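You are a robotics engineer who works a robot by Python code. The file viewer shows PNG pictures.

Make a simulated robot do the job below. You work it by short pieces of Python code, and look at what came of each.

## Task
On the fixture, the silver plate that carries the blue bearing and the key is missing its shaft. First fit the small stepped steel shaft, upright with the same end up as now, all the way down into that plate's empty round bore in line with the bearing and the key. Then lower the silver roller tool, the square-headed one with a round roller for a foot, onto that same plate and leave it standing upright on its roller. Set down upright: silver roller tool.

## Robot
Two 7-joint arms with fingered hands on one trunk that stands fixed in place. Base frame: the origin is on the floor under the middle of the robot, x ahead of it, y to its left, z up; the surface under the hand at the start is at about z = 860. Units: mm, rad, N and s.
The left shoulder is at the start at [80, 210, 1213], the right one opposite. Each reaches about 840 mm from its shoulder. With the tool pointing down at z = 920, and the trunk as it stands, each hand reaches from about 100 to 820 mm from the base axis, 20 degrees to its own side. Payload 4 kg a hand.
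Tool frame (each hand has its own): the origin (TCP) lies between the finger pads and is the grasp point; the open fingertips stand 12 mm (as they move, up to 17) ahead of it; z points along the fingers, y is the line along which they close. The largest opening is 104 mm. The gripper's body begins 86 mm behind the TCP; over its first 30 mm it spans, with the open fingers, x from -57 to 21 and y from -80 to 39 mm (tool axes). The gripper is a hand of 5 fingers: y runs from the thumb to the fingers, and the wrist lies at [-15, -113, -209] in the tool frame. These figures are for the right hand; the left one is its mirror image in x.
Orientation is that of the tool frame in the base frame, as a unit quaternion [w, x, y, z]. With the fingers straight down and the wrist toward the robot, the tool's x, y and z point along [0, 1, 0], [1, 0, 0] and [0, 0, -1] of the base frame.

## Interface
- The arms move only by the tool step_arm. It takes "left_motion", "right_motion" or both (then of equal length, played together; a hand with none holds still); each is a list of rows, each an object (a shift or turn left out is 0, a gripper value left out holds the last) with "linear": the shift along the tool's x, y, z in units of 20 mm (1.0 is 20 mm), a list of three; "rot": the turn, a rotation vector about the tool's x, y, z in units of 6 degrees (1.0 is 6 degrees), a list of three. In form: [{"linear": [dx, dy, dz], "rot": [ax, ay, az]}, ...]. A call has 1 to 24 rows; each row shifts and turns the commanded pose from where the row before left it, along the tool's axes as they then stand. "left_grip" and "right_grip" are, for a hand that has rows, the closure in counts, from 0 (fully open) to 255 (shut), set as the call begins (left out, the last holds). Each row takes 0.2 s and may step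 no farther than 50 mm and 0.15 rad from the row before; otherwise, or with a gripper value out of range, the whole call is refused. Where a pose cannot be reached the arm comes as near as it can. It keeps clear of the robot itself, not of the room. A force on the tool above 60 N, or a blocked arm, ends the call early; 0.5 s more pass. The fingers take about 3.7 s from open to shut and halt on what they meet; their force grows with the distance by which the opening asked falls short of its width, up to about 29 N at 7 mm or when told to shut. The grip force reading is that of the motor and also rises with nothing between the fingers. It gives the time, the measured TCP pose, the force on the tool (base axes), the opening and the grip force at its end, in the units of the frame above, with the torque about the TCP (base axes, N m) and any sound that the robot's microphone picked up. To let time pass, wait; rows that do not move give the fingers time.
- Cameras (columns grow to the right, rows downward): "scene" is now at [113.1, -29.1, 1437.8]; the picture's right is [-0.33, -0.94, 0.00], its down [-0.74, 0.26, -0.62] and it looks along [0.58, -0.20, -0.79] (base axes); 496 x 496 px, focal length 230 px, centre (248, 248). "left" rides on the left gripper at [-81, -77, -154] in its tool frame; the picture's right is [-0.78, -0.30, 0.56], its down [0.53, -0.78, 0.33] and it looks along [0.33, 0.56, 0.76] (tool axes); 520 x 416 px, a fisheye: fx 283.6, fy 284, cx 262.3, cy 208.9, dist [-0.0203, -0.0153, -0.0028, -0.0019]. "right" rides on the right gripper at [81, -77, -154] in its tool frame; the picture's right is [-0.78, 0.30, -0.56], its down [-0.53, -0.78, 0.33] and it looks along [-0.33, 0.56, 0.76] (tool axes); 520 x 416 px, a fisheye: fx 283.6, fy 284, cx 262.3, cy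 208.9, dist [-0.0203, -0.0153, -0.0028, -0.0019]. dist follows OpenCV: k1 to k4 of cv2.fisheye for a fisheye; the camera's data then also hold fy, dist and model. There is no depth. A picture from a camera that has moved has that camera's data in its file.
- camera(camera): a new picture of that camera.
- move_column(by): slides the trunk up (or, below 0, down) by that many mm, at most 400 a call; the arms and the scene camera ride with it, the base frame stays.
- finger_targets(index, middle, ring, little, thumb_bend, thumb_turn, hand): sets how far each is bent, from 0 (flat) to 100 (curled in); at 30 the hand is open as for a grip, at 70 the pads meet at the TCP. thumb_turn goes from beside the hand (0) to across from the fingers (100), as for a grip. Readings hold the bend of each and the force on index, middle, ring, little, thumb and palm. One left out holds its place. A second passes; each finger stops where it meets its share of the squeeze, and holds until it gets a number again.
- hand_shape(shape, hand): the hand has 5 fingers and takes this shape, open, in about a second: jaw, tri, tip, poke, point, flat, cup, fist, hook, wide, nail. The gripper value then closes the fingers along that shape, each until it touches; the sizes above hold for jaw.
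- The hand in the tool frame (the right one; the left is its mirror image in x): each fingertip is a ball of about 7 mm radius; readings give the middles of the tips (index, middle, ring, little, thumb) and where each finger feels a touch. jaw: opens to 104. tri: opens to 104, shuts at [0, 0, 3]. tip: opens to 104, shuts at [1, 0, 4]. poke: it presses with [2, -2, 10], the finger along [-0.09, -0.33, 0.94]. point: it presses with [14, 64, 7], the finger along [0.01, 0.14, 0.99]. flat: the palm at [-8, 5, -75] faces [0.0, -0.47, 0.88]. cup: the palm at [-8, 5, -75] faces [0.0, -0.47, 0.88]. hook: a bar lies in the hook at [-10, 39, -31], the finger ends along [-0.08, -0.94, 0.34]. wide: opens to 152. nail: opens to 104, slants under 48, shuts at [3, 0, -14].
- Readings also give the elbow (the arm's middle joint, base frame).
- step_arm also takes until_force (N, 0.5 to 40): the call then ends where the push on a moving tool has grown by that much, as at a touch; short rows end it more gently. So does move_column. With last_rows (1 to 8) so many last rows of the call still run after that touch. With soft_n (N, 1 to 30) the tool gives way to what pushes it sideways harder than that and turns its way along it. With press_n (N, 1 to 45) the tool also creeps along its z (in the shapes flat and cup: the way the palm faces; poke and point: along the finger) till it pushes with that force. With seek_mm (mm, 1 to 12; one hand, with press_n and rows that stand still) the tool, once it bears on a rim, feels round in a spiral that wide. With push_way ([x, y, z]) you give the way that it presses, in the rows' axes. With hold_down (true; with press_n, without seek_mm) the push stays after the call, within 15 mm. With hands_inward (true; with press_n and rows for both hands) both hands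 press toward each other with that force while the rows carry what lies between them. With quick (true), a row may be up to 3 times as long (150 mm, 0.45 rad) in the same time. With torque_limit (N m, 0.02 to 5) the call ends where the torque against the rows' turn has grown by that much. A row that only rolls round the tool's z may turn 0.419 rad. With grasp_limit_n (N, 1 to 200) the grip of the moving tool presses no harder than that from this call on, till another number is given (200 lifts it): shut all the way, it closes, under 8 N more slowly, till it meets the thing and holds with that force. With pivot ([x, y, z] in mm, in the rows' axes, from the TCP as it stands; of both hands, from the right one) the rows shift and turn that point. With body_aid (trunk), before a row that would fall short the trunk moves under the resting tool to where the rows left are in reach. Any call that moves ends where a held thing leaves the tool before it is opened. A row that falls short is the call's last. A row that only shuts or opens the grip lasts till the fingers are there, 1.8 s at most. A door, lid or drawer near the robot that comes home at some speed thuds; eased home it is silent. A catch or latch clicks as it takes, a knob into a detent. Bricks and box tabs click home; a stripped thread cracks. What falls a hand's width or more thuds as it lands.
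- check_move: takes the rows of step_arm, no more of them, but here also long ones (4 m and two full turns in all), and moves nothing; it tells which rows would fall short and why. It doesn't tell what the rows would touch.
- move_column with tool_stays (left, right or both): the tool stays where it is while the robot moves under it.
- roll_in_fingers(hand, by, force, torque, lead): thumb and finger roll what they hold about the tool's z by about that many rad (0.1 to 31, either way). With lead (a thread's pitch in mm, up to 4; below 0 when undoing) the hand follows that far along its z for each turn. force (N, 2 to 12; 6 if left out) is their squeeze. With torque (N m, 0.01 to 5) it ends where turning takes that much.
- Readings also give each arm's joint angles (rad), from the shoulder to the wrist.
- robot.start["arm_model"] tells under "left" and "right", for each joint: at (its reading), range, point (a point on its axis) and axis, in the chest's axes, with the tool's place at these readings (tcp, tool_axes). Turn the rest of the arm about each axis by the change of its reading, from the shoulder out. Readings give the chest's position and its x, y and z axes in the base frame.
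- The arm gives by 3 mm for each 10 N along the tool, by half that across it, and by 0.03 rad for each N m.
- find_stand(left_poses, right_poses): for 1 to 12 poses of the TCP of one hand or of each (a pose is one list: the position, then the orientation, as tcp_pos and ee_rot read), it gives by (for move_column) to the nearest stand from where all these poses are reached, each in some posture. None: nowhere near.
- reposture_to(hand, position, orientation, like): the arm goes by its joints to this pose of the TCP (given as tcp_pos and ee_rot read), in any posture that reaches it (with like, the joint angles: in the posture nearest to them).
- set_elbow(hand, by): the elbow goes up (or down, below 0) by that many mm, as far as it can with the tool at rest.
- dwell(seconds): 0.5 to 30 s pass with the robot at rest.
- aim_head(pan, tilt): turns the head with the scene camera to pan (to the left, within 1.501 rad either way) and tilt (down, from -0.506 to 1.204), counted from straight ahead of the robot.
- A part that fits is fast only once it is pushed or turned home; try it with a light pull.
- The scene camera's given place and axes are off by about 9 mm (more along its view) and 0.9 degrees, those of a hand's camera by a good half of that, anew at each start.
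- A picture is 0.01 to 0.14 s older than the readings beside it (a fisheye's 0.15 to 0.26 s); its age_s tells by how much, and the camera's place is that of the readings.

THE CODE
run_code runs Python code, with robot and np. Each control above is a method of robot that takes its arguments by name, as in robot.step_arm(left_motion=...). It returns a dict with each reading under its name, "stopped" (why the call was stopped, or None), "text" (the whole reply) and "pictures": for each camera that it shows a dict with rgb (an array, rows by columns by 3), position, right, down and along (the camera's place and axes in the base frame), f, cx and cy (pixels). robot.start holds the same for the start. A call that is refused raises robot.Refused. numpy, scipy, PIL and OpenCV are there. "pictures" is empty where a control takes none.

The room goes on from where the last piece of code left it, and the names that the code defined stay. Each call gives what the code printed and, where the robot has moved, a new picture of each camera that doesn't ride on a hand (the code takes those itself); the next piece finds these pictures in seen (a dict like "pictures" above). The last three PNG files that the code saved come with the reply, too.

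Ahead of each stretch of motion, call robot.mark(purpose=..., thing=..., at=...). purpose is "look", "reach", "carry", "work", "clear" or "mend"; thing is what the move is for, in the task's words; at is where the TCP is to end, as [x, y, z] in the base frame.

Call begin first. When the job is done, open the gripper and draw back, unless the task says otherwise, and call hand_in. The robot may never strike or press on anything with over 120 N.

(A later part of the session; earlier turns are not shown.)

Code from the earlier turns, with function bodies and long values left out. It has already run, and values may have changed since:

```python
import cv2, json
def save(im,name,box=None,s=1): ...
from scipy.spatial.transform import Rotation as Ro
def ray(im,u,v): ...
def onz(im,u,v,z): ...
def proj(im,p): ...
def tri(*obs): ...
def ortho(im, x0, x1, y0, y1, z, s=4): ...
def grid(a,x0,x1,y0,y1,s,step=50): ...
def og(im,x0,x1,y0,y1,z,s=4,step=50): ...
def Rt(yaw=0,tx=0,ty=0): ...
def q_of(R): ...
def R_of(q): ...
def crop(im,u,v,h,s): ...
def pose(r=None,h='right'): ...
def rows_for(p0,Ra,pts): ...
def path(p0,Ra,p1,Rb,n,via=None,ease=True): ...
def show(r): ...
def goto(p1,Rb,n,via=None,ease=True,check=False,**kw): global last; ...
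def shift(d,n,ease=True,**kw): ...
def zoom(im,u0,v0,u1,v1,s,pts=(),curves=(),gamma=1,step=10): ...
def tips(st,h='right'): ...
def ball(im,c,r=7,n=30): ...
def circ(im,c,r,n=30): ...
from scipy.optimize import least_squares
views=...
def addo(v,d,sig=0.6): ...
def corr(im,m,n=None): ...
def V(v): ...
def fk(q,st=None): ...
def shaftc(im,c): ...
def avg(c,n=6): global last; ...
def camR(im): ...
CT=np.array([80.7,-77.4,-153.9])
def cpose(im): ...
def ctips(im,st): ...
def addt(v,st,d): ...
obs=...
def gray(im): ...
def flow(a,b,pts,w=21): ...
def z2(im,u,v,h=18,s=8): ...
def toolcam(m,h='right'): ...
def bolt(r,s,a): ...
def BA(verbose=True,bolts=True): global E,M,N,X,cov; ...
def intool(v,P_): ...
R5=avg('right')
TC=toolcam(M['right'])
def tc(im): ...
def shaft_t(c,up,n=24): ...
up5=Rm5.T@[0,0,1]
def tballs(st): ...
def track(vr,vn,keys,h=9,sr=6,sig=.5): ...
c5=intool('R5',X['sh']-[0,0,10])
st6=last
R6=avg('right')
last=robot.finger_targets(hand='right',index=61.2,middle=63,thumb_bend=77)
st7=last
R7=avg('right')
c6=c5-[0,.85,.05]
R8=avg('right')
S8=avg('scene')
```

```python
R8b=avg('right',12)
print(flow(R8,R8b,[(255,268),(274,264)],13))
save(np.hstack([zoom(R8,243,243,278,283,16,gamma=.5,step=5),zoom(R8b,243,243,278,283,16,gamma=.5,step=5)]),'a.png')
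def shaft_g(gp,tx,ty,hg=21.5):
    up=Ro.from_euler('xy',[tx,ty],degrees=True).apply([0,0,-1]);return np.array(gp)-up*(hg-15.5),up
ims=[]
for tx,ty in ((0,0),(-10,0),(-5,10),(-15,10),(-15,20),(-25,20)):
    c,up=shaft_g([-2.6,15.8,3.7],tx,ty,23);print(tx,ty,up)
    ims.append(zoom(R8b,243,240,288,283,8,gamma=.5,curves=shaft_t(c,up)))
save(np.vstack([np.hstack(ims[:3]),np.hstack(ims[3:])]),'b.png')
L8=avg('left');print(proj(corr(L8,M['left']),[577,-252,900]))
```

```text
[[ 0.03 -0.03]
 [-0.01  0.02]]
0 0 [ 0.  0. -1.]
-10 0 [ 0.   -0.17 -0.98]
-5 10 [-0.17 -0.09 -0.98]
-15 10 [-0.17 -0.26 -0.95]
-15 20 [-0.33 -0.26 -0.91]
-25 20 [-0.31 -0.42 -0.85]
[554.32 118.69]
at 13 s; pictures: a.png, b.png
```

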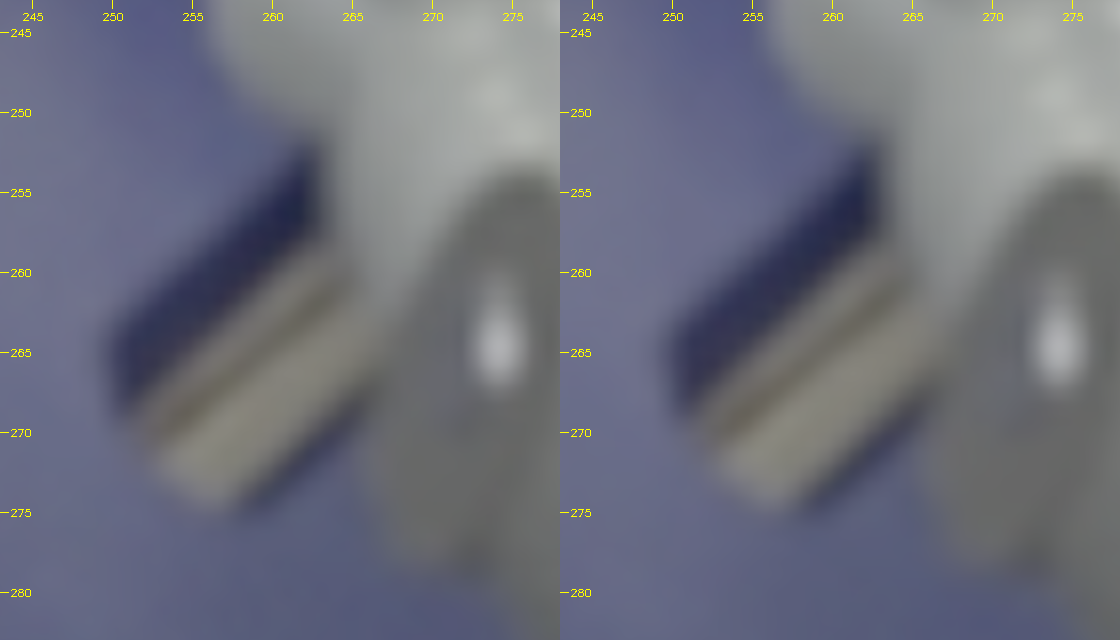

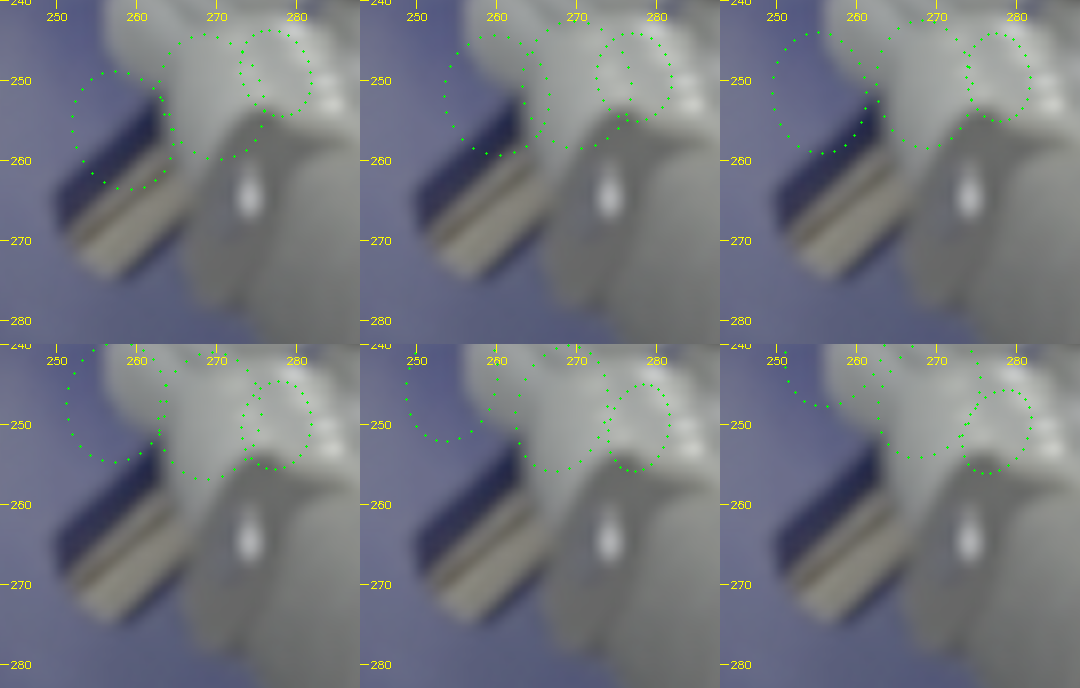

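```python
from scipy.spatial import ConvexHull
def cyl_pts(cam,b,up,prof,n=90):
    up=np.array(up)/np.linalg.norm(up);a=np.cross(up,[1,0,0]);a/=np.linalg.norm(a);bb=np.cross(up,a);t=np.linspace(0,2*np.pi,n,endpoint=False)[:,None]
    return np.vstack([proj(cam,np.array(b)+up*h+r*(a*np.cos(t)+bb*np.sin(t))) for h,r in prof])
def sil_d(cam,b,up,prof,pts):
    H=ConvexHull(cyl_pts(cam,b,up,prof));return (np.array(pts)@H.equations[:,:2].T+H.equations[:,2]).max(1)
def outline(cam,b,up,prof):
    P_=cyl_pts(cam,b,up,prof,30);H=ConvexHull(P_);v=P_[H.vertices];out=[]
    for a,c in zip(v,np.roll(v,-1,0)):
        n=max(1,int(np.linalg.norm(c-a)/1.2));out+=[a+(c-a)*i/n for i in range(n)]
    return out
def upv(tx,ty): return Ro.from_euler('xy',[tx,ty],degrees=True).apply([0,0,-1])
e8=[(262.3,251.8),(256,257.8),(250.3,263.2),(249.6,266),(250.8,269.7),(253.5,273),(256.5,275),(258.5,275.3),(262,272.7),(265.7,269.5)]
e7=[(256.5,256),(253,259),(250.6,262),(250.8,266),(252.8,269.3),(256.5,271.5),(260.5,270.7)]
def fit(e,gp,ch=.8):
    def f(x):
        up=upv(x[3],x[4]);prof=[(0,x[5]-ch),(ch,x[5]),(16,x[5])]
        d=np.array(gp)-x[:3];h=d@up
        return np.r_[sil_d(TC,x[:3],up,prof,e)/.25,(d-h*up)/.6,(h-22)/2,(x[5]-6)/.2]
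    s=least_squares(f,[-1,6,23,25,0,6],diff_step=1e-3);return s.x,np.sqrt(np.diag(np.linalg.pinv(s.jac.T@s.jac))),s.fun
x8=fit(e8,[-2.6,15.6,3.7]);x7=fit(e7,[-2.2,13.4,5.4]);print(x8,x7,sep='\n')
PROF=[(0,5.2),(.8,6),(16,6)]
save(np.hstack([zoom(im,243,243,278,283,16,gamma=.5,step=5,curves=[outline(TC,x[0][:3],upv(*x[0][3:5]),PROF)]) for im,x in ((R7,x7),(R8b,x8))]),'a.png')
```

```text
(array([-1.03,  1.84, 22.3 , 36.31,  5.12,  5.73]), array([1.12, 1.2 , 1.91, 5.04, 3.87, 0.1 ]), array([ 0.16,  0.01, -0.04, -1.1 , -0.57,  0.17,  0.94,  0.67, -0.97,
       -0.52,  0.17,  0.05,  0.03,  0.59, -1.33]))
(array([-4.29,  8.67, 28.54, 11.24, -5.  ,  5.65]), array([1.13, 1.18, 1.92, 4.03, 2.73, 0.12]), array([ 0.04, -0.79, -0.31,  0.04,  0.25,  0.09, -1.02,  0.11,  0.18,
        0.05,  0.86, -1.77]))
at 13 s; pictures: a.png
```

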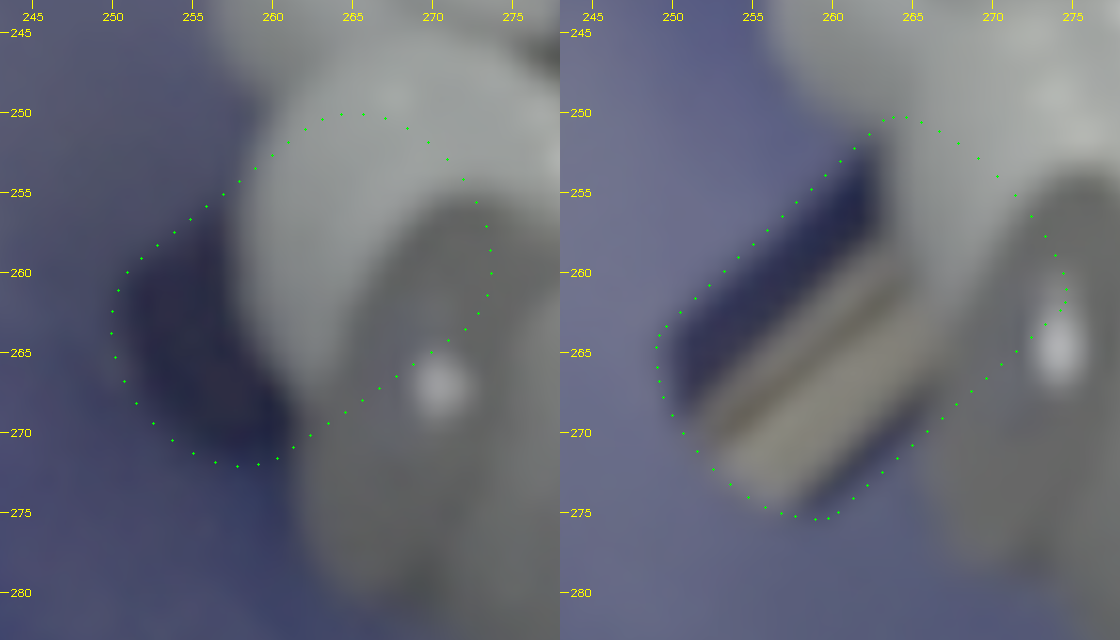

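```python
b8=x8[0][:3];u8=upv(34,3)
p0,Ra=pose()
uw=Ra@u8;ax=np.cross(uw,[0,0,1]);Rb=Ro.from_rotvec(ax/np.linalg.norm(ax)*np.arcsin(np.linalg.norm(ax))).as_matrix()@Ra
tgt=np.array([580,-252,865])-Rb@b8;print(tgt,Rb[:,2])
print(goto(tgt,Rb,8,check=True))
robot.mark(purpose='mend',thing='small stepped steel shaft',at=(tgt-[0,0,5]).round().tolist())
goto(tgt,Rb,8)
st9=last
R9=avg('right');views['R9']=('right',R9)
save(np.hstack([zoom(R8,230,235,295,300,9,gamma=.5),zoom(R9,230,235,295,300,9,gamma=.5)]),'a.png')
```

```text
[ 565.94 -250.78  882.39] [ 0.56 -0.01 -0.83]
every row is in reach
right fingertips at the last pose, as now bent (base frame): [[583.0, -244.0, 888.0], [585.0, -263.0, 888.0], [597.0, -277.0, 903.0], [593.0, -293.0, 914.0], [572.0, -250.0, 891.0]]
stopped: None
time: 15.3
right_tcp_pos: [567.1, -251.8, 882.0]
right_ee_rot: [0.215, 0.657, 0.694, 0.199]
right_ft_force: [0.4, 0.8, 0.4]
right_wrist_torque: [0.05, 0.01, 0.04]
right_grip_width: 0.0
right_grasp_force: 5.6
right_shape: fingers
right_bend: [62.0, 62.0, 49.0, 49.0, 79.0, 100.0]
right_finger forces: [3.4, 3.9, 0.0, 0.0, 3.2, 0.0]
right_fingertips: [[7.5, 16.5, 3.9], [-12.0, 16.2, 4.9], [-26.7, 35.7, -0.3], [-42.6, 37.3, -12.4], [1.0, 9.5, -5.6]]
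right_touch: [[2.5, 16.3, 3.9], [-7.0, 15.4, 3.8], -, -, [-0.7, 11.6, 0.0]]
right_joint angles: [1.094, 0.342, -1.035, 1.944, 0.265, -0.859, 0.028]
right_elbow: [106.0, -299.0, 828.1]
right joints allow a turn about the tool's z of: [4.014, -4.014]
chest position: [3.5, -0.5, 1113.5]
at 15 s; pictures: scene, a.png
```

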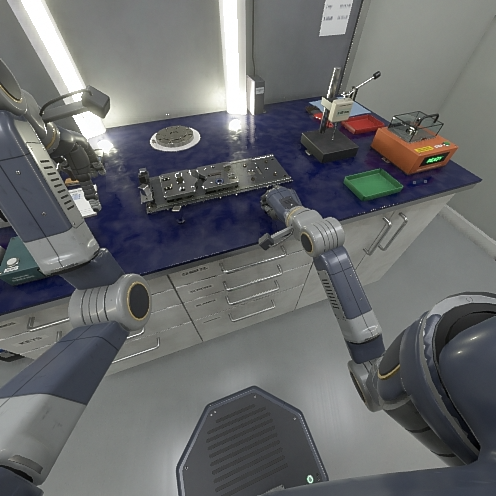

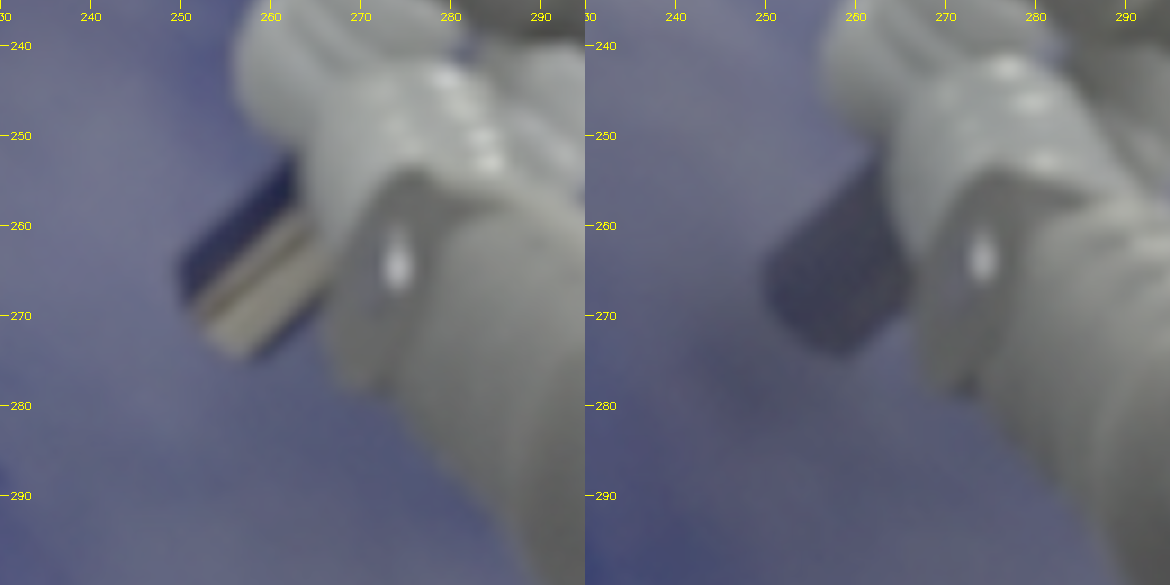

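```python
shift([0,0,-8],10,ease=False,until_force=2.5)
st10=last
R10=avg('right',10);views['R10']=('right',R10)
save(np.hstack([zoom(R9,230,235,295,300,9,gamma=.5),zoom(R10,230,235,295,300,9,gamma=.5)]),'a.png')
save(R10,'b.png',None,2)
```

```text
stopped: stopped in row 10 (right hand): the force on the tool changed by as much as was asked; the commanded pose now lies on the row's line, as far along as the tool got
time: 17.9
right_tcp_pos: [567.2, -251.8, 880.9]
right_ee_rot: [0.216, 0.657, 0.694, 0.201]
right_ft_force: [-1.3, 0.9, 6.8]
right_wrist_torque: [0.01, -0.04, -0.02]
right_grip_width: 3.4
right_grasp_force: 6.2
right_shape: fingers
right_bend: [57.0, 63.0, 49.0, 49.0, 79.0, 100.0]
right_finger forces: [1.0, 2.9, 0.0, 0.0, 8.8, 0.1]
right_fingertips: [[5.4, 22.0, 4.2], [-9.9, 16.0, 3.0], [-26.7, 35.7, -0.3], [-42.6, 37.3, -12.4], [2.3, 5.6, -2.2]]
right_touch: [[2.1, 18.8, 3.2], [-5.6, 15.9, 2.7], -, -, [-0.8, 7.2, 5.8]]
right_joint angles: [1.105, 0.33, -1.037, 1.937, 0.271, -0.841, 0.01]
right_elbow: [103.5, -298.2, 825.3]
right joints allow a turn about the tool's z of: [4.014, -4.014]
chest position: [3.3, -0.0, 1112.4]
stopped in row 10 (right hand): the force on the tool changed by as much as was asked; the commanded pose now lies on the row's line, as far along as the tool got
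at 18 s; pictures: scene, a.png, b.png
```

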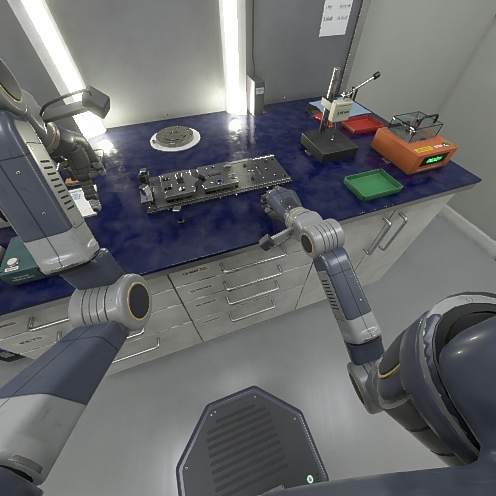

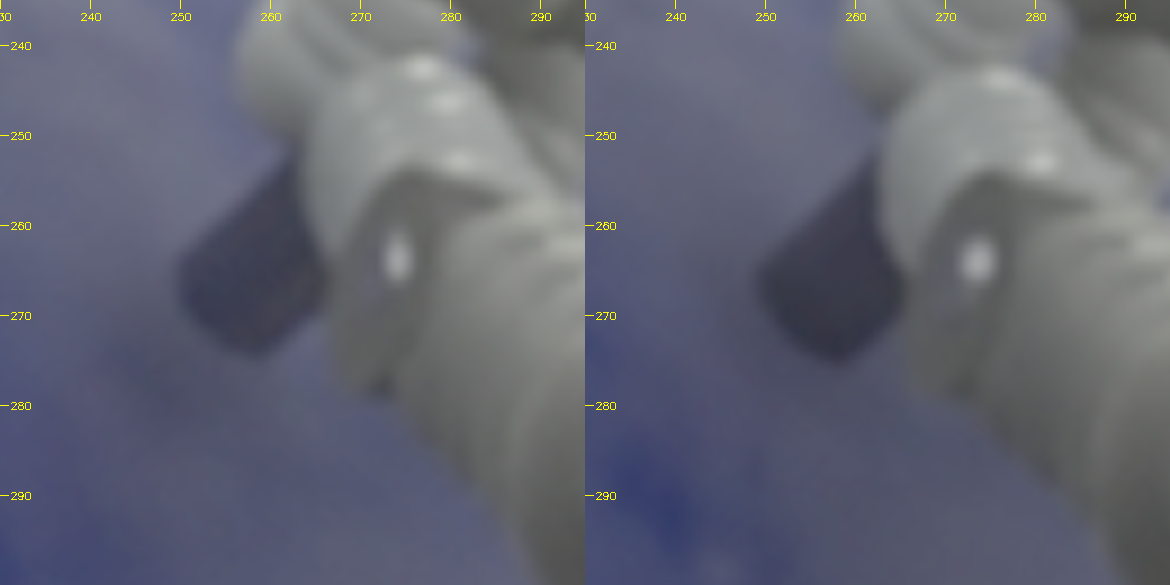

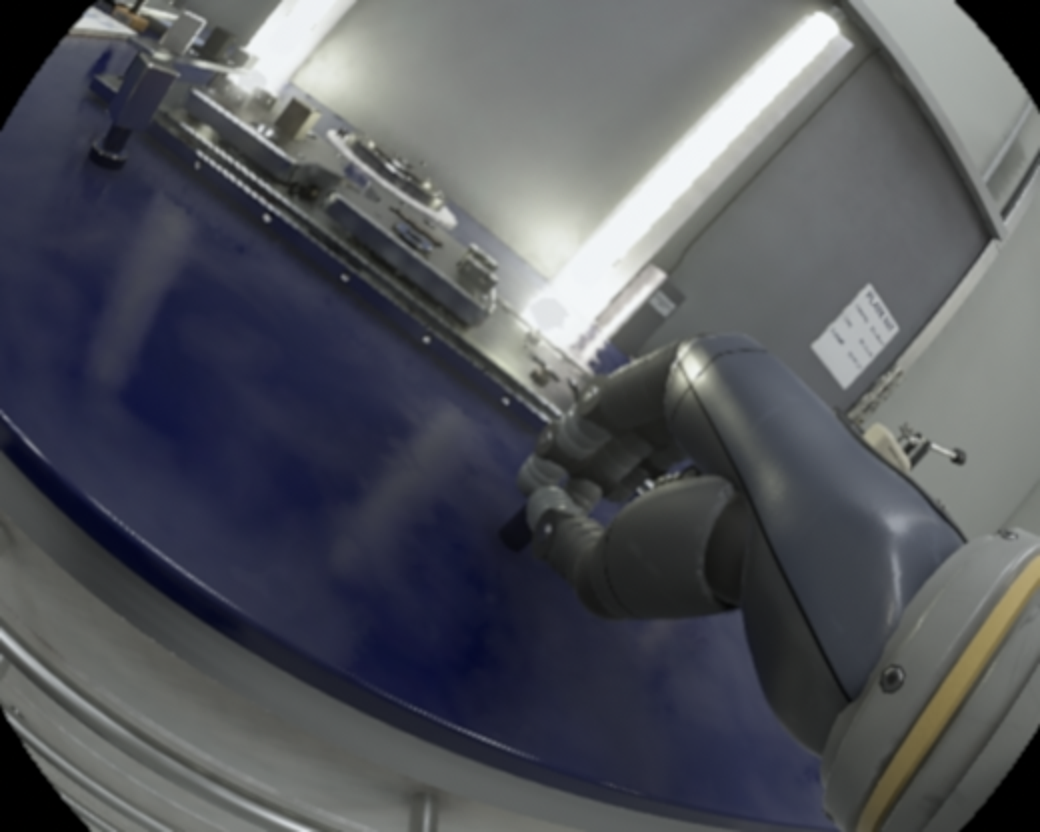

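```python
robot.mark(purpose='mend',thing='small stepped steel shaft',at=[560,-252,908])
last=robot.finger_targets(hand='right',index=46,middle=46);show(last)
R11=avg('right');st11=last
save(np.hstack([zoom(R10,230,225,295,290,9,gamma=.5),zoom(R11,230,225,295,290,9,gamma=.5)]),'a.png')
```

```text
stopped: None
time: 18.9
right_tcp_pos: [567.6, -252.0, 876.1]
right_ee_rot: [0.215, 0.658, 0.694, 0.198]
right_ft_force: [-0.4, 0.0, 0.4]
right_mean force: [0.0, 0.27, 0.16]
right_wrist_torque: [-0.01, 0.0, 0.0]
right_grip_width: 18.7
right_grasp_force: 0.1
right_shape: fingers
right_bend: [46.0, 46.0, 49.0, 49.0, 78.0, 100.0]
right_finger forces: [0.0, 0.0, 0.0, 0.0, 0.1, 0.0]
right_fingertips: [[5.5, 38.4, 3.6], [-10.9, 37.6, 3.6], [-26.7, 35.7, -0.3], [-42.6, 37.3, -12.4], [1.7, 5.0, -2.1]]
right_joint angles: [1.105, 0.325, -1.038, 1.934, 0.267, -0.841, 0.009]
right_elbow: [103.8, -291.3, 826.0]
chest position: [2.8, -0.4, 1113.5]
at 19 s; pictures: scene, a.png
```

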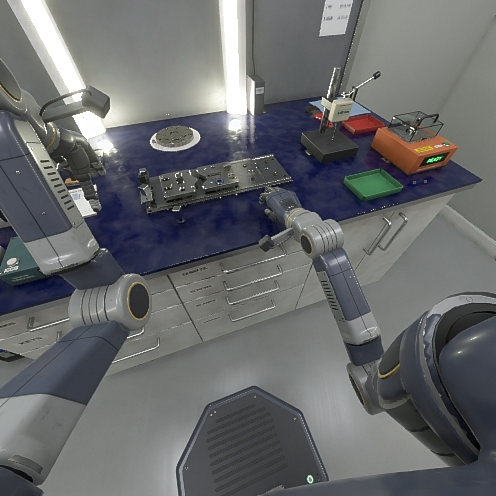

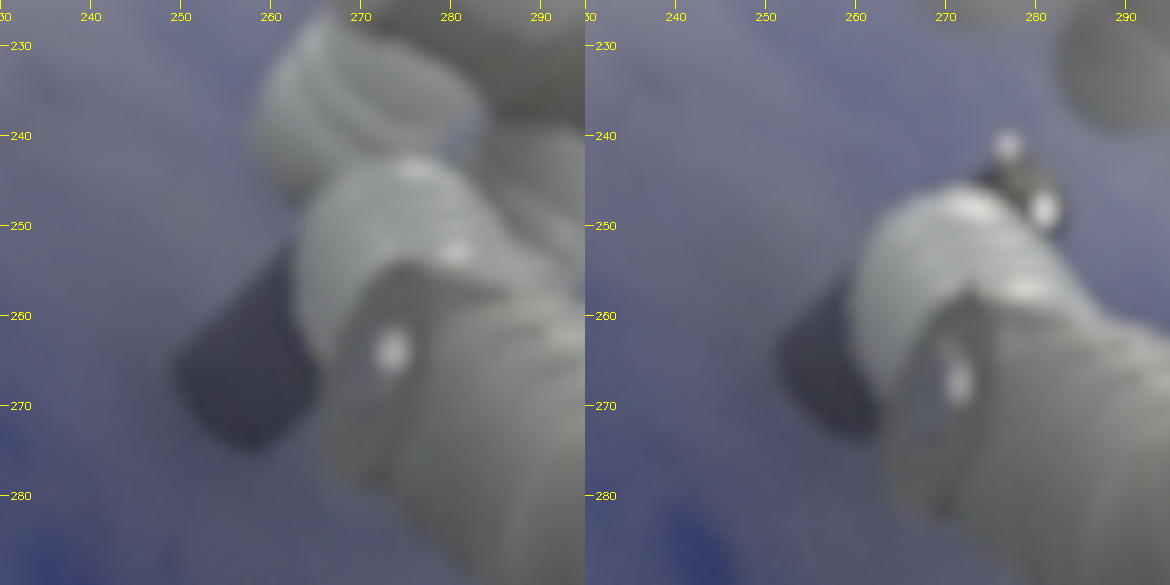

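```python
RP=Rt(48,-2,-38);print(RP,RP@[-15,-113,-209],RP@CT)
p0,Ra=pose()
pts=[(p0+[-2.5,0,2],Ra),(p0+[-5,0,9],Ra)]
pts+=path(p0+[-5,0,9],Ra,[583,-252,913],RP,16,via=[p0+[-6,0,45],p0+[-5,0,45],p0+[0,0,42]])
rows=rows_for(p0,Ra,pts);print(max(np.linalg.norm(r['rot']) for r in rows)*6/57.3)
print(robot.check_move(right_motion=rows)['text'])
more=rows_for(p0,Ra,pts+[(np.array(p,float),RP) for p in ([583,-252,884],[583,-252,930],[700,-200,940],[824,-151,935],[830,-151,903])])
print(robot.check_move(right_motion=more)['text'])
T=np.array(last['right_fingertips'])
for p,R in pts: print(p,(p+T@R.T)[4],(p+T@R.T)[:,2].min().round())
```

```text
[[-0.57  0.67  0.48]
 [ 0.54  0.74 -0.39]
 [-0.62  0.03 -0.79]] [-166.47  -10.25  169.88] [-171.1    46.61   68.85]
0.09070121609126068
every row is in reach
right fingertips at the last pose, as now bent (base frame): [[607.0, -222.0, 908.0], [616.0, -232.0, 918.0], [622.0, -241.0, 931.0], [627.0, -243.0, 950.0], [584.0, -247.0, 914.0]]
every row is in reach
right fingertips at the last pose, as now bent (base frame): [[854.0, -122.0, 897.0], [863.0, -131.0, 907.0], [869.0, -140.0, 920.0], [874.0, -143.0, 940.0], [831.0, -146.0, 903.0]]
[ 565.1 -252.   878.1] [ 568.   -250.01  882.57] 883.0
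[ 562.6 -252.   885.1] [ 565.5  -250.01  889.57] 890.0
[ 562.56 -252.    886.69] [ 565.45 -249.95  891.13] 891.0
[ 562.45 -252.    890.9 ] [ 565.34 -249.79  895.27] 895.0
[ 562.34 -252.    896.65] [ 565.22 -249.55  900.9 ] 901.0
[ 562.3  -252.    902.81] [ 565.15 -249.25  906.88] 907.0
[ 562.43 -252.    908.43] [ 565.23 -248.9   912.29] 912.0
[ 562.83 -252.    912.9 ] [ 565.55 -248.53  916.48] 916.0
[ 563.62 -252.    915.94] [ 566.23 -248.16  919.21] 919.0
[ 564.88 -252.    917.59] [ 567.35 -247.8   920.52] 921.0
[ 566.67 -252.    918.09] [ 568.98 -247.48  920.65] 921.0
[ 568.99 -252.    917.76] [ 571.13 -247.21  919.94] 920.0
[ 571.76 -252.    916.92] [ 573.72 -246.98  918.74] 919.0
[ 574.8  -252.    915.85] [ 576.58 -246.81  917.33] 915.0
[ 577.83 -252.    914.77] [ 579.45 -246.69  915.97] 913.0
[ 580.47 -252.    913.85] [ 581.96 -246.6   914.83] 910.0
[ 582.32 -252.    913.23] [ 583.72 -246.56  914.06] 909.0
[ 583. -252.  913.] [ 584.37 -246.54  913.78] 908.0
at 19 s; pictures: scene
```

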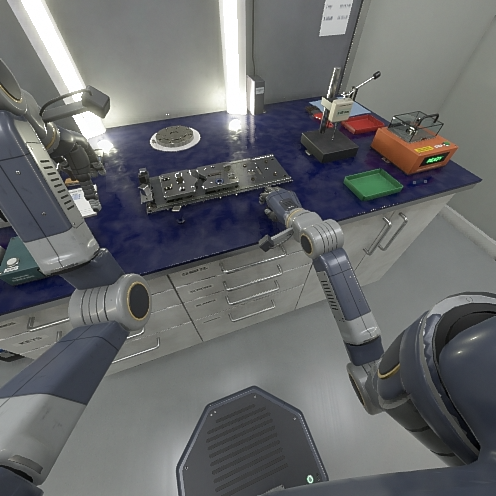

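```python
robot.mark(purpose='mend',thing='small stepped steel shaft',at=[583,-252,913])
last=robot.step_arm(right_motion=rows);print(last['stopped'])
last=robot.hand_shape(shape='tip',hand='right');show(last)
st12=last
R12=avg('right');views['R12']=('right',R12)
save(R12,'a.png',None,2)
im=corr(R12,M['right']);c=np.array([582,-252,885.]);u,v=proj(im,c-[0,0,12])
save(zoom(R12,u-35,v-35,u+35,v+35,12,gamma=.5,curves=shaftc(im,c)),'b.png')
```

```text
None
stopped: None
time: 23.7
right_tcp_pos: [584.2, -251.8, 913.6]
right_ee_rot: [0.308, 0.346, 0.881, -0.101]
right_ft_force: [-1.2, 0.9, -0.3]
right_wrist_torque: [0.0, -0.02, 0.03]
right_grip_width: 97.8
right_grasp_force: 0.1
right_shape: tip
right_bend: [31.0, 90.0, 93.0, 92.0, 31.0, 97.0]
right_finger forces: [0.0, 0.1, 0.0, 0.1, 0.0, 0.0]
right_fingertips: [[1.4, 58.2, 1.9], [-9.2, -3.4, -42.9], [-25.2, -6.5, -53.2], [-37.0, -9.6, -55.6], [-0.3, -58.5, 2.0]]
right_joint angles: [0.951, 0.962, -1.136, 1.81, 0.661, -1.206, -0.503]
right_elbow: [202.7, -417.0, 933.8]
chest position: [3.1, -0.7, 1113.6]
at 24 s; pictures: scene, a.png, b.png
```

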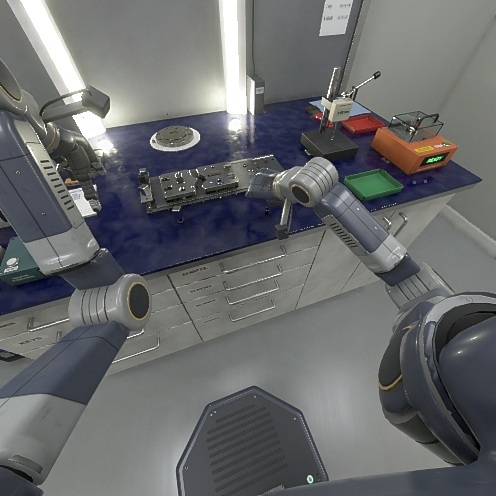

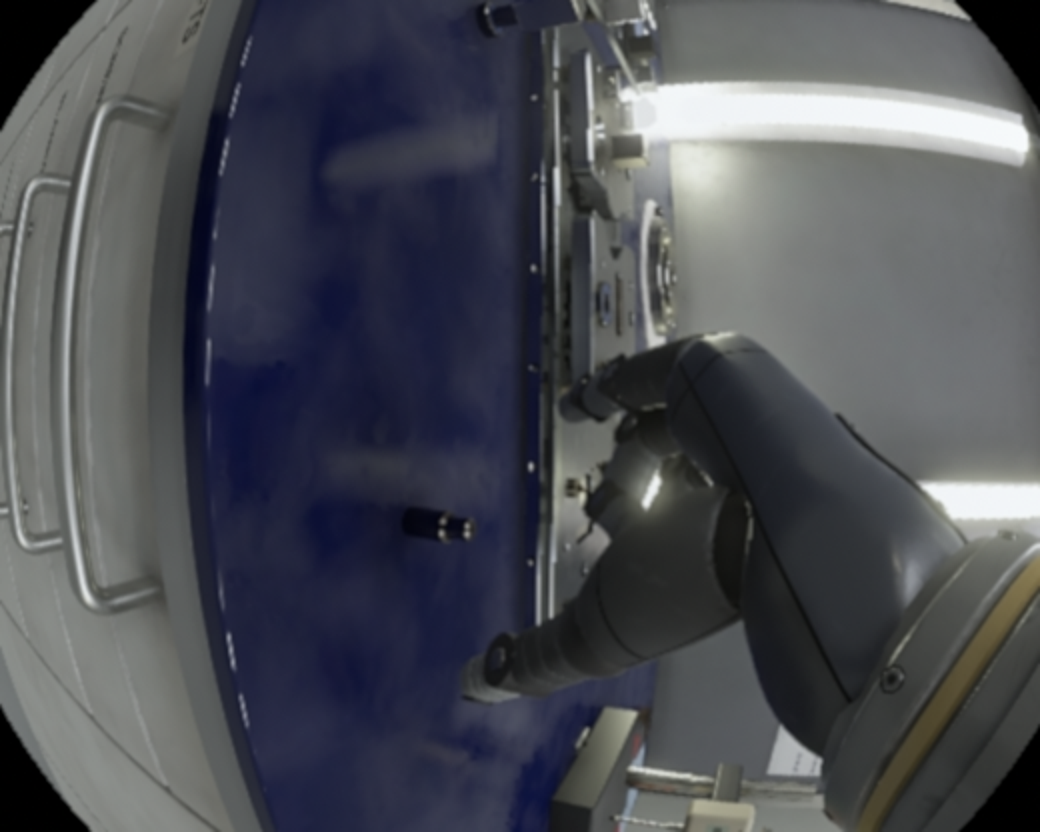

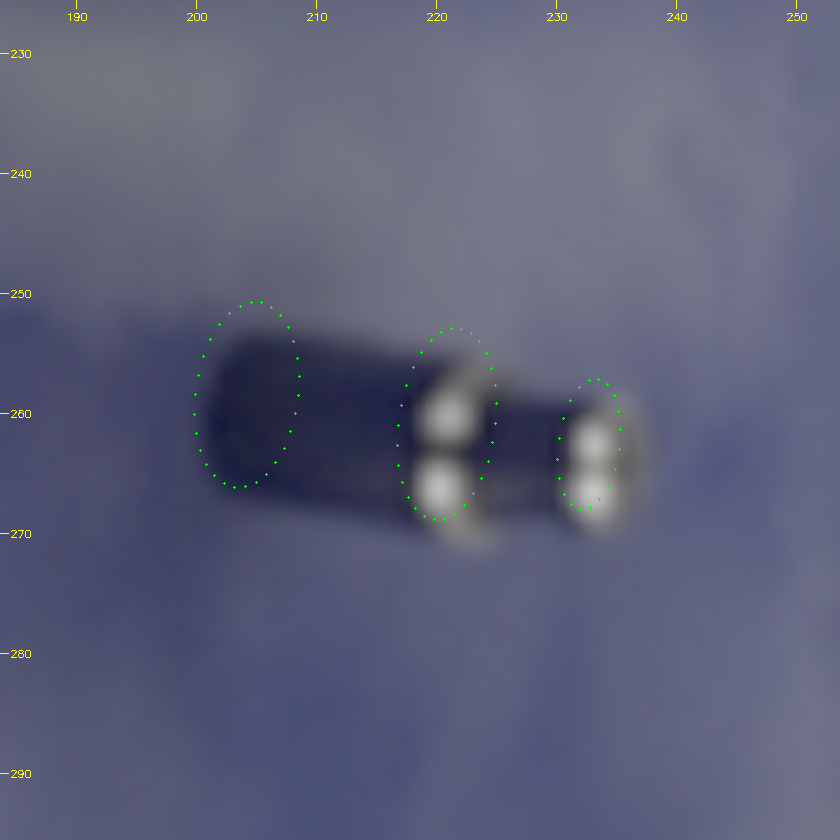

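```python
views['R11']=('right',R11)
ks=['bear','bore','A','B','C','bf','bn','l1','l2','l3','rt','w0','w1','w2','w3']
im=corr(R12,M['right']);print({k:proj(im,X[k]) for k in ks})
save(zoom(R12,265,90,335,200,9,gamma=.7,pts=[proj(im,X[k]) for k in ks],step=5),'a.png')
im=corr(R11,M['right']);print({k:proj(im,X[k]) for k in ks})
save(zoom(R11,150,75,260,170,9,gamma=.7,pts=[proj(im,X[k]) for k in ks],step=5),'b.png')
save(np.hstack([zoom(R11,245,232,290,280,12,gamma=.6,step=5),zoom(R11,35,15,100,95,7.2,gamma=.6,pts=[proj(im,X['rt'])])]),'c.png')
```

```text
{'bear': array([302.21, 152.11]), 'bore': array([314.7 , 159.11]), 'A': array([314.64, 142.91]), 'B': array([300.68, 132.14]), 'C': array([300.26, 197.53]), 'bf': array([313.45,  86.32]), 'bn': array([299.39,  64.71]), 'l1': array([313.99, 103.91]), 'l2': array([299.81,  85.55]), 'l3': array([298.11,  33.72]), 'rt': array([287. ,   1.3]), 'w0': array([434.53, 360.25]), 'w1': array([425.22, 386.94]), 'w2': array([382.77, 386.3 ]), 'w3': array([389.92, 359.17])}
{'bear': array([207.49, 118.29]), 'bore': array([215.2 , 111.68]), 'A': array([202.05, 101.47]), 'B': array([189.7 , 106.73]), 'C': array([242.9 , 148.42]), 'bf': array([154.85,  66.29]), 'bn': array([132.27,  64.14]), 'l1': array([169.7 ,  77.11]), 'l2': array([150.09,  77.31]), 'l3': array([105.37,  45.28]), 'rt': array([78.94, 32.68]), 'w0': array([435.35, 140.96]), 'w1': array([450.33, 163.85]), 'w2': array([422.83, 194.38]), 'w3': array([405.92, 172.88])}
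at 24 s; pictures: a.png, b.png, c.png
```

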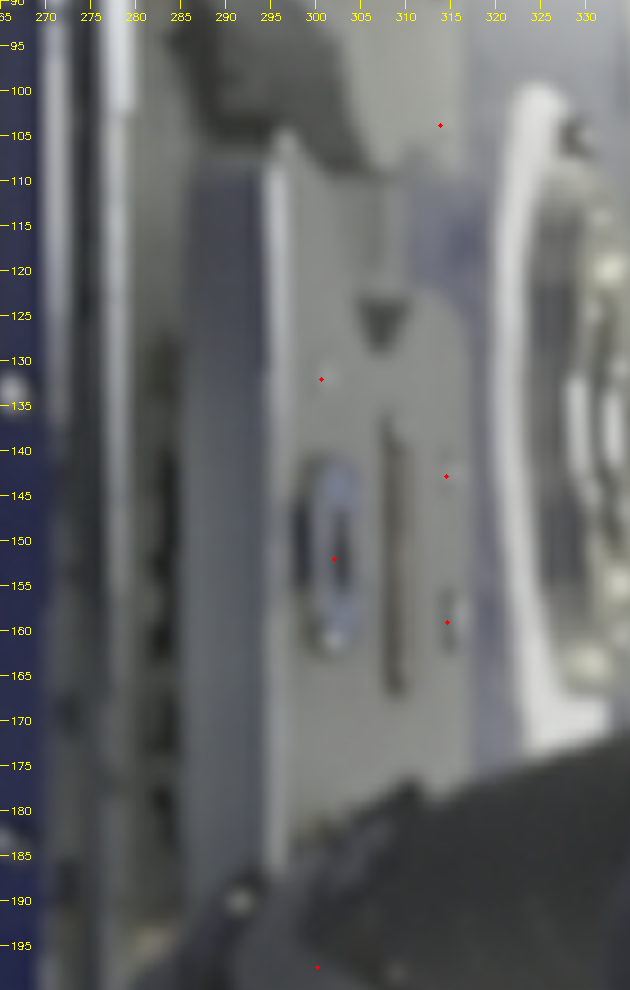

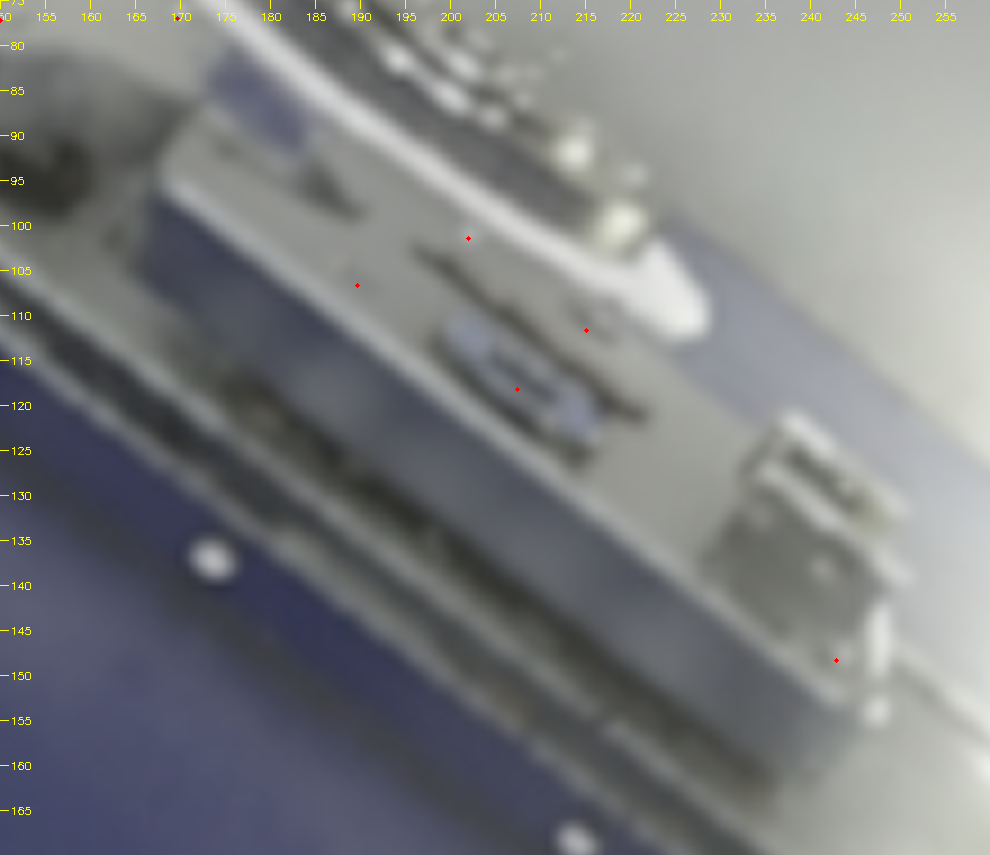

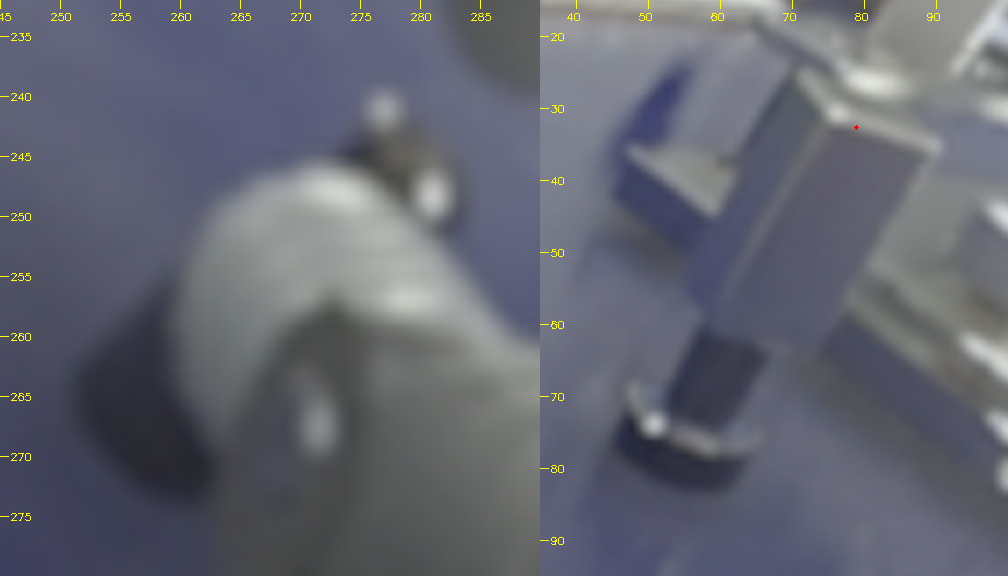

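```python
def addp(v,d,s=.5):
    for k,uv in d.items(): obs.append((v,k,np.array(uv,float),s))
addp('R12',dict(bear=(302.6,151.8),bore=(315.3,158.8),B=(301.2,132),A=(315.3,142.6),sh2=(234.2,264.2)))
addp('R11',dict(bear=(208,116.8),bore=(215.7,110.6),B=(190.5,105.5),rt=(80.6,29.8),sh2=(279.2,245.2)))
def addsign(v,idx=range(4)):
    im=corr(views[v][1],M['right'])
    for i in idx:
        p=proj(im,X['w%d'%i]).astype(np.float32).reshape(1,1,2)
        q=cv2.cornerSubPix(gray(im),p.copy(),(4,4),(-1,-1),(3,30,.01));print(q-p);obs.append((v,'w%d'%i,q[0,0].astype(float),.6))
addsign('R11')
BA(False)
for k in ('sh','shs','shb','sh2','bore','A','B','rt'):print(k,X[k])
print(N['R11'],N['R12'])
print(onz(V('R12'),234.2,264.2,X['sh'][2]),onz(V('R11'),279.2,245.2,X['sh'][2]),onz(V('R12'),222.6,262.7,X['shs'][2]))
def vpose(v):
    im=V(v);tc_=toolcam(M['right']);R=camR(im)@camR(tc_).T;return im['position']-R@tc_['position'],R
TC=toolcam(M['right']);print(vpose('R12'),pose())
```

```text
[[[-0.42 -0.62]]]
[[[-0.28 -0.51]]]
[[[-0.29 -0.4 ]]]
[[[-0.39 -0.63]]]
cost 151.9576854881566 295 sd right [0.31 0.34 0.55 0.09 0.08 0.09]
{'scene': array([ -0.2 , -11.28,   1.45,  -0.36,   0.25,   0.19]), 'left': array([ 2.1 ,  0.6 ,  3.05, -0.34, -0.15,  0.02]), 'right': array([-3.71, -5.19, -5.87,  0.03, -0.37,  0.08])} [  30.     95.88   -7.59    6.95   22.99    7.11  -87.04   26.1    13.2
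  -84.99    5.67  -52.95  -11.36    2.86  -27.33 -134.72    5.74   -1.31
 -114.76] [ 0.7  -0.07  0.65  0.08  0.5   0.18 -0.36  0.14  0.36  1.18  0.05  0.98
  0.06 -0.93 -0.39 -0.51 -0.11 -0.47  0.08 -0.86 -0.22  0.05 -0.2  -0.06
 -0.38  0.25 -0.55 -0.19  0.15  0.12 -0.22 -0.12  0.23 -0.11 -0.3 ]
sh [ 576.57 -252.64  885.79]
shs [ 577.5  -252.44  875.26]
shb [ 578.51 -252.69  858.83]
sh2 [ 582.72 -253.29  886.09]
bore [ 823.11 -151.71  892.5 ]
A [ 822.54 -126.99  892.62]
B [ 740.36 -127.21  892.62]
rt [635.71  -5.46 911.43]
[-0.52  0.04 -0.67 -0.04  0.04 -0.08] [ 0.21  0.03  0.14 -0.02  0.01 -0.01]
[ 583.05 -253.45  885.79] [ 583.65 -253.68  885.79] [ 584.2  -253.92  875.26]
(array([ 583.11, -251.6 ,  913.28]), array([[-0.57,  0.67,  0.47],
       [ 0.55,  0.74, -0.39],
       [-0.61,  0.03, -0.79]])) (array([ 584.2, -251.8,  913.6]), array([[-0.57,  0.67,  0.47],
       [ 0.55,  0.74, -0.39],
       [-0.61,  0.04, -0.79]]))
at 24 s; pictures: none, as the robot has not moved
```

```python
gp=np.array([0.7,0,3.5]);SH=np.array([583.5,-253.5,885.7])
pv,Rv=vpose('R12');d=SH-[0,0,4]-(pv+Rv@gp);print(d)
robot.mark(purpose='reach',thing='small stepped steel shaft',at=(pv+d).round().tolist())
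shift(d,8,right_grip=195)
st13=last
R13=avg('right');views['R13']=('right',R13)
im=corr(R13,M['right'])
def tb2(st): return [ball(TC,np.array(st['right_fingertips'][i],float),r) for i,r in ((0,7),(4,8.2))]
save(np.hstack([zoom(R13,230,220,300,305,8,gamma=.5),zoom(R13,230,220,300,305,8,gamma=.5,curves=shaftc(im,SH)+tb2(st13))]),'a.png')
print(cpose(R13)[0])
```

```text
[ -0.87  -0.91 -28.39]
stopped: None
time: 25.8
right_tcp_pos: [582.5, -253.4, 885.4]
right_ee_rot: [0.308, 0.344, 0.881, -0.101]
right_ft_force: [-0.5, 0.3, 0.7]
right_wrist_torque: [-0.01, -0.05, -0.02]
right_grip_width: 21.0
right_grasp_force: 0.2
right_shape: tip
right_bend: [61.0, 93.0, 95.0, 96.0, 62.0, 100.0]
right_finger forces: [0.0, 0.1, 0.1, 0.1, 0.0, 0.0]
right_fingertips: [[0.4, 17.9, 4.0], [-9.1, -3.9, -47.4], [-25.2, -6.8, -55.6], [-36.4, -7.3, -61.9], [0.2, -19.2, 3.3]]
right_joint angles: [0.981, 0.888, -1.185, 1.799, 0.609, -1.147, -0.531]
right_elbow: [192.0, -407.4, 918.9]
right joints allow a turn about the tool's z of: [4.014, -3.316]
chest position: [3.1, -0.6, 1113.6]
[ 581.66 -251.72  884.59]
at 26 s; pictures: scene, a.png
```

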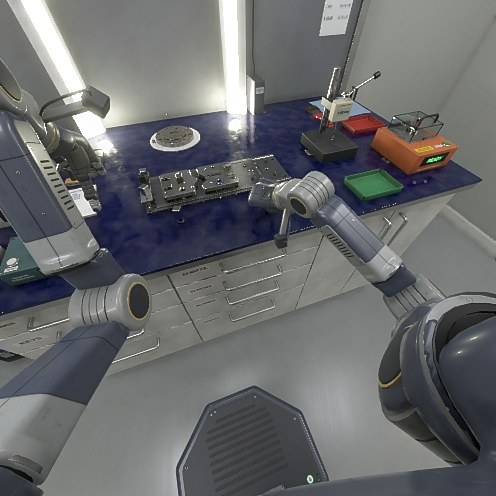

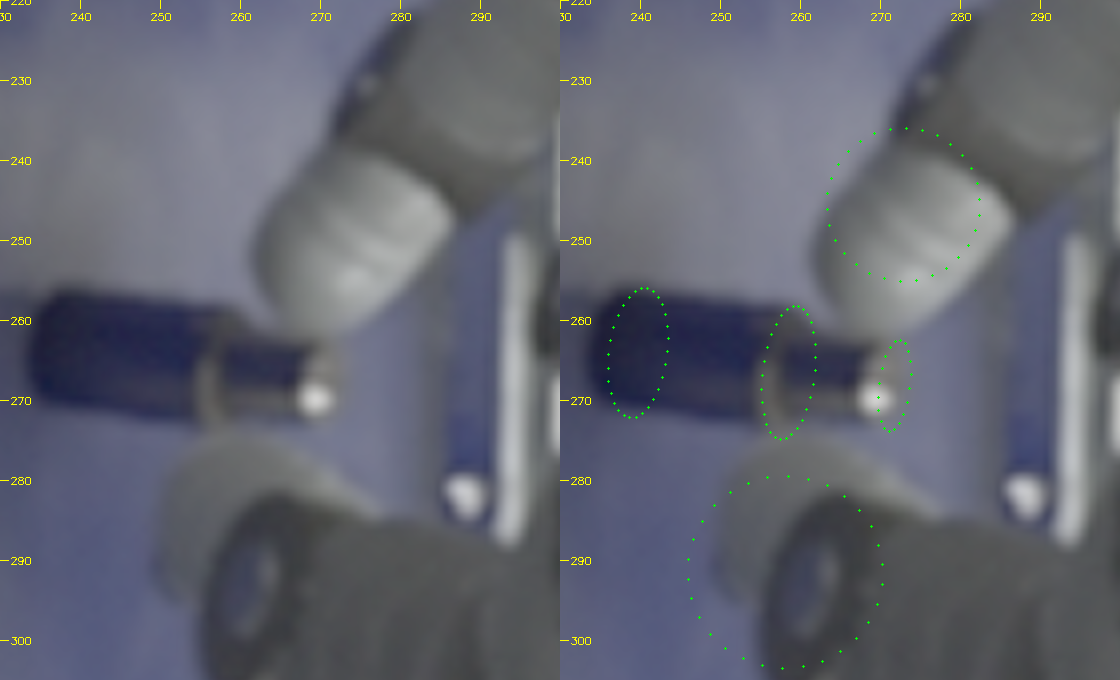

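```python
t=robot.check_move(right_motion=[{'linear':[0,0,0]}])['text'];print(t)
p,R=pose();print((np.array(json.loads(t.split('frame): ')[1]))-p)@R)
R13b=avg('right')
track('R12','R13',['bear','bore','B','bn','bf'])
addp('R13',dict(sh2=(270.7,267.9)))
BA(False);TC=toolcam(M['right']);print(X['sh2'],N['R13'],vpose('R13')[0])
P13=onz(V('R13'),270.7,267.9,X['sh'][2]);print(P13)
for P_ in (X['sh2'],P13): print(intool('R13',P_),intool('R13',P_-[0,0,4]))
save(np.hstack([zoom(R12,220,175,320,365,5,gamma=.5,curves=tb2(st12)),zoom(R13b,220,175,320,365,5,gamma=.5,curves=tb2(st13))]),'a.png')
```

```text
every row is in reach
right fingertips at the last pose, as now bent (base frame): [[596.0, -242.0, 882.0], [562.0, -243.0, 927.0], [565.0, -250.0, 944.0], [568.0, -255.0, 956.0], [571.0, -269.0, 882.0]]
[[  0.54  17.38   4.63]
 [ -8.06  -4.57 -46.62]
 [-24.    -7.19 -55.89]
 [-35.8   -8.49 -62.  ]
 [  0.19 -19.39   3.33]]
bear [-1.75 -1.75] 0.64
bore [-4.  4.] 0.77
B [-2.25 -1.25] 0.9
bn [-1.75 -0.75] 0.88
bf [-2.25 -0.5 ] 0.89
cost 166.19046805364323 303 sd right [0.3  0.33 0.54 0.08 0.08 0.09]
{'scene': array([ -0.5 , -11.01,   1.39,  -0.36,   0.27,   0.2 ]), 'left': array([ 2.18,  0.56,  3.18, -0.35, -0.17,  0.02]), 'right': array([-3.82, -5.32, -5.73, -0.02, -0.34,  0.08])} [  30.02   96.01   -7.55    6.95   22.99    7.18  -86.93   26.13   13.21
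  -84.92    5.65  -52.9   -11.25    2.66  -27.12 -134.57    5.67   -1.16
 -114.62] [ 0.71 -0.07  0.65  0.08  0.5   0.18 -0.35  0.14  0.36  1.19  0.07  0.92
  0.07 -0.86 -0.39 -0.5  -0.07 -0.45  0.04 -0.89 -0.21  0.06 -0.19 -0.07
 -0.39  0.26 -0.49 -0.18  0.16  0.05 -0.25 -0.14  0.23 -0.09 -0.28]
[ 582.36 -253.29  886.1 ] [ 0.21 -0.18  0.34  0.09 -0.18 -0.11] [ 582.   -252.14  885.42]
[ 584.66 -254.1   885.42]
[-1.26 -0.59  0.08] [ 1.2  -0.73  3.24]
[-2.59  0.33  2.03] [-0.14  0.19  5.19]
at 26 s; pictures: scene, a.png
```

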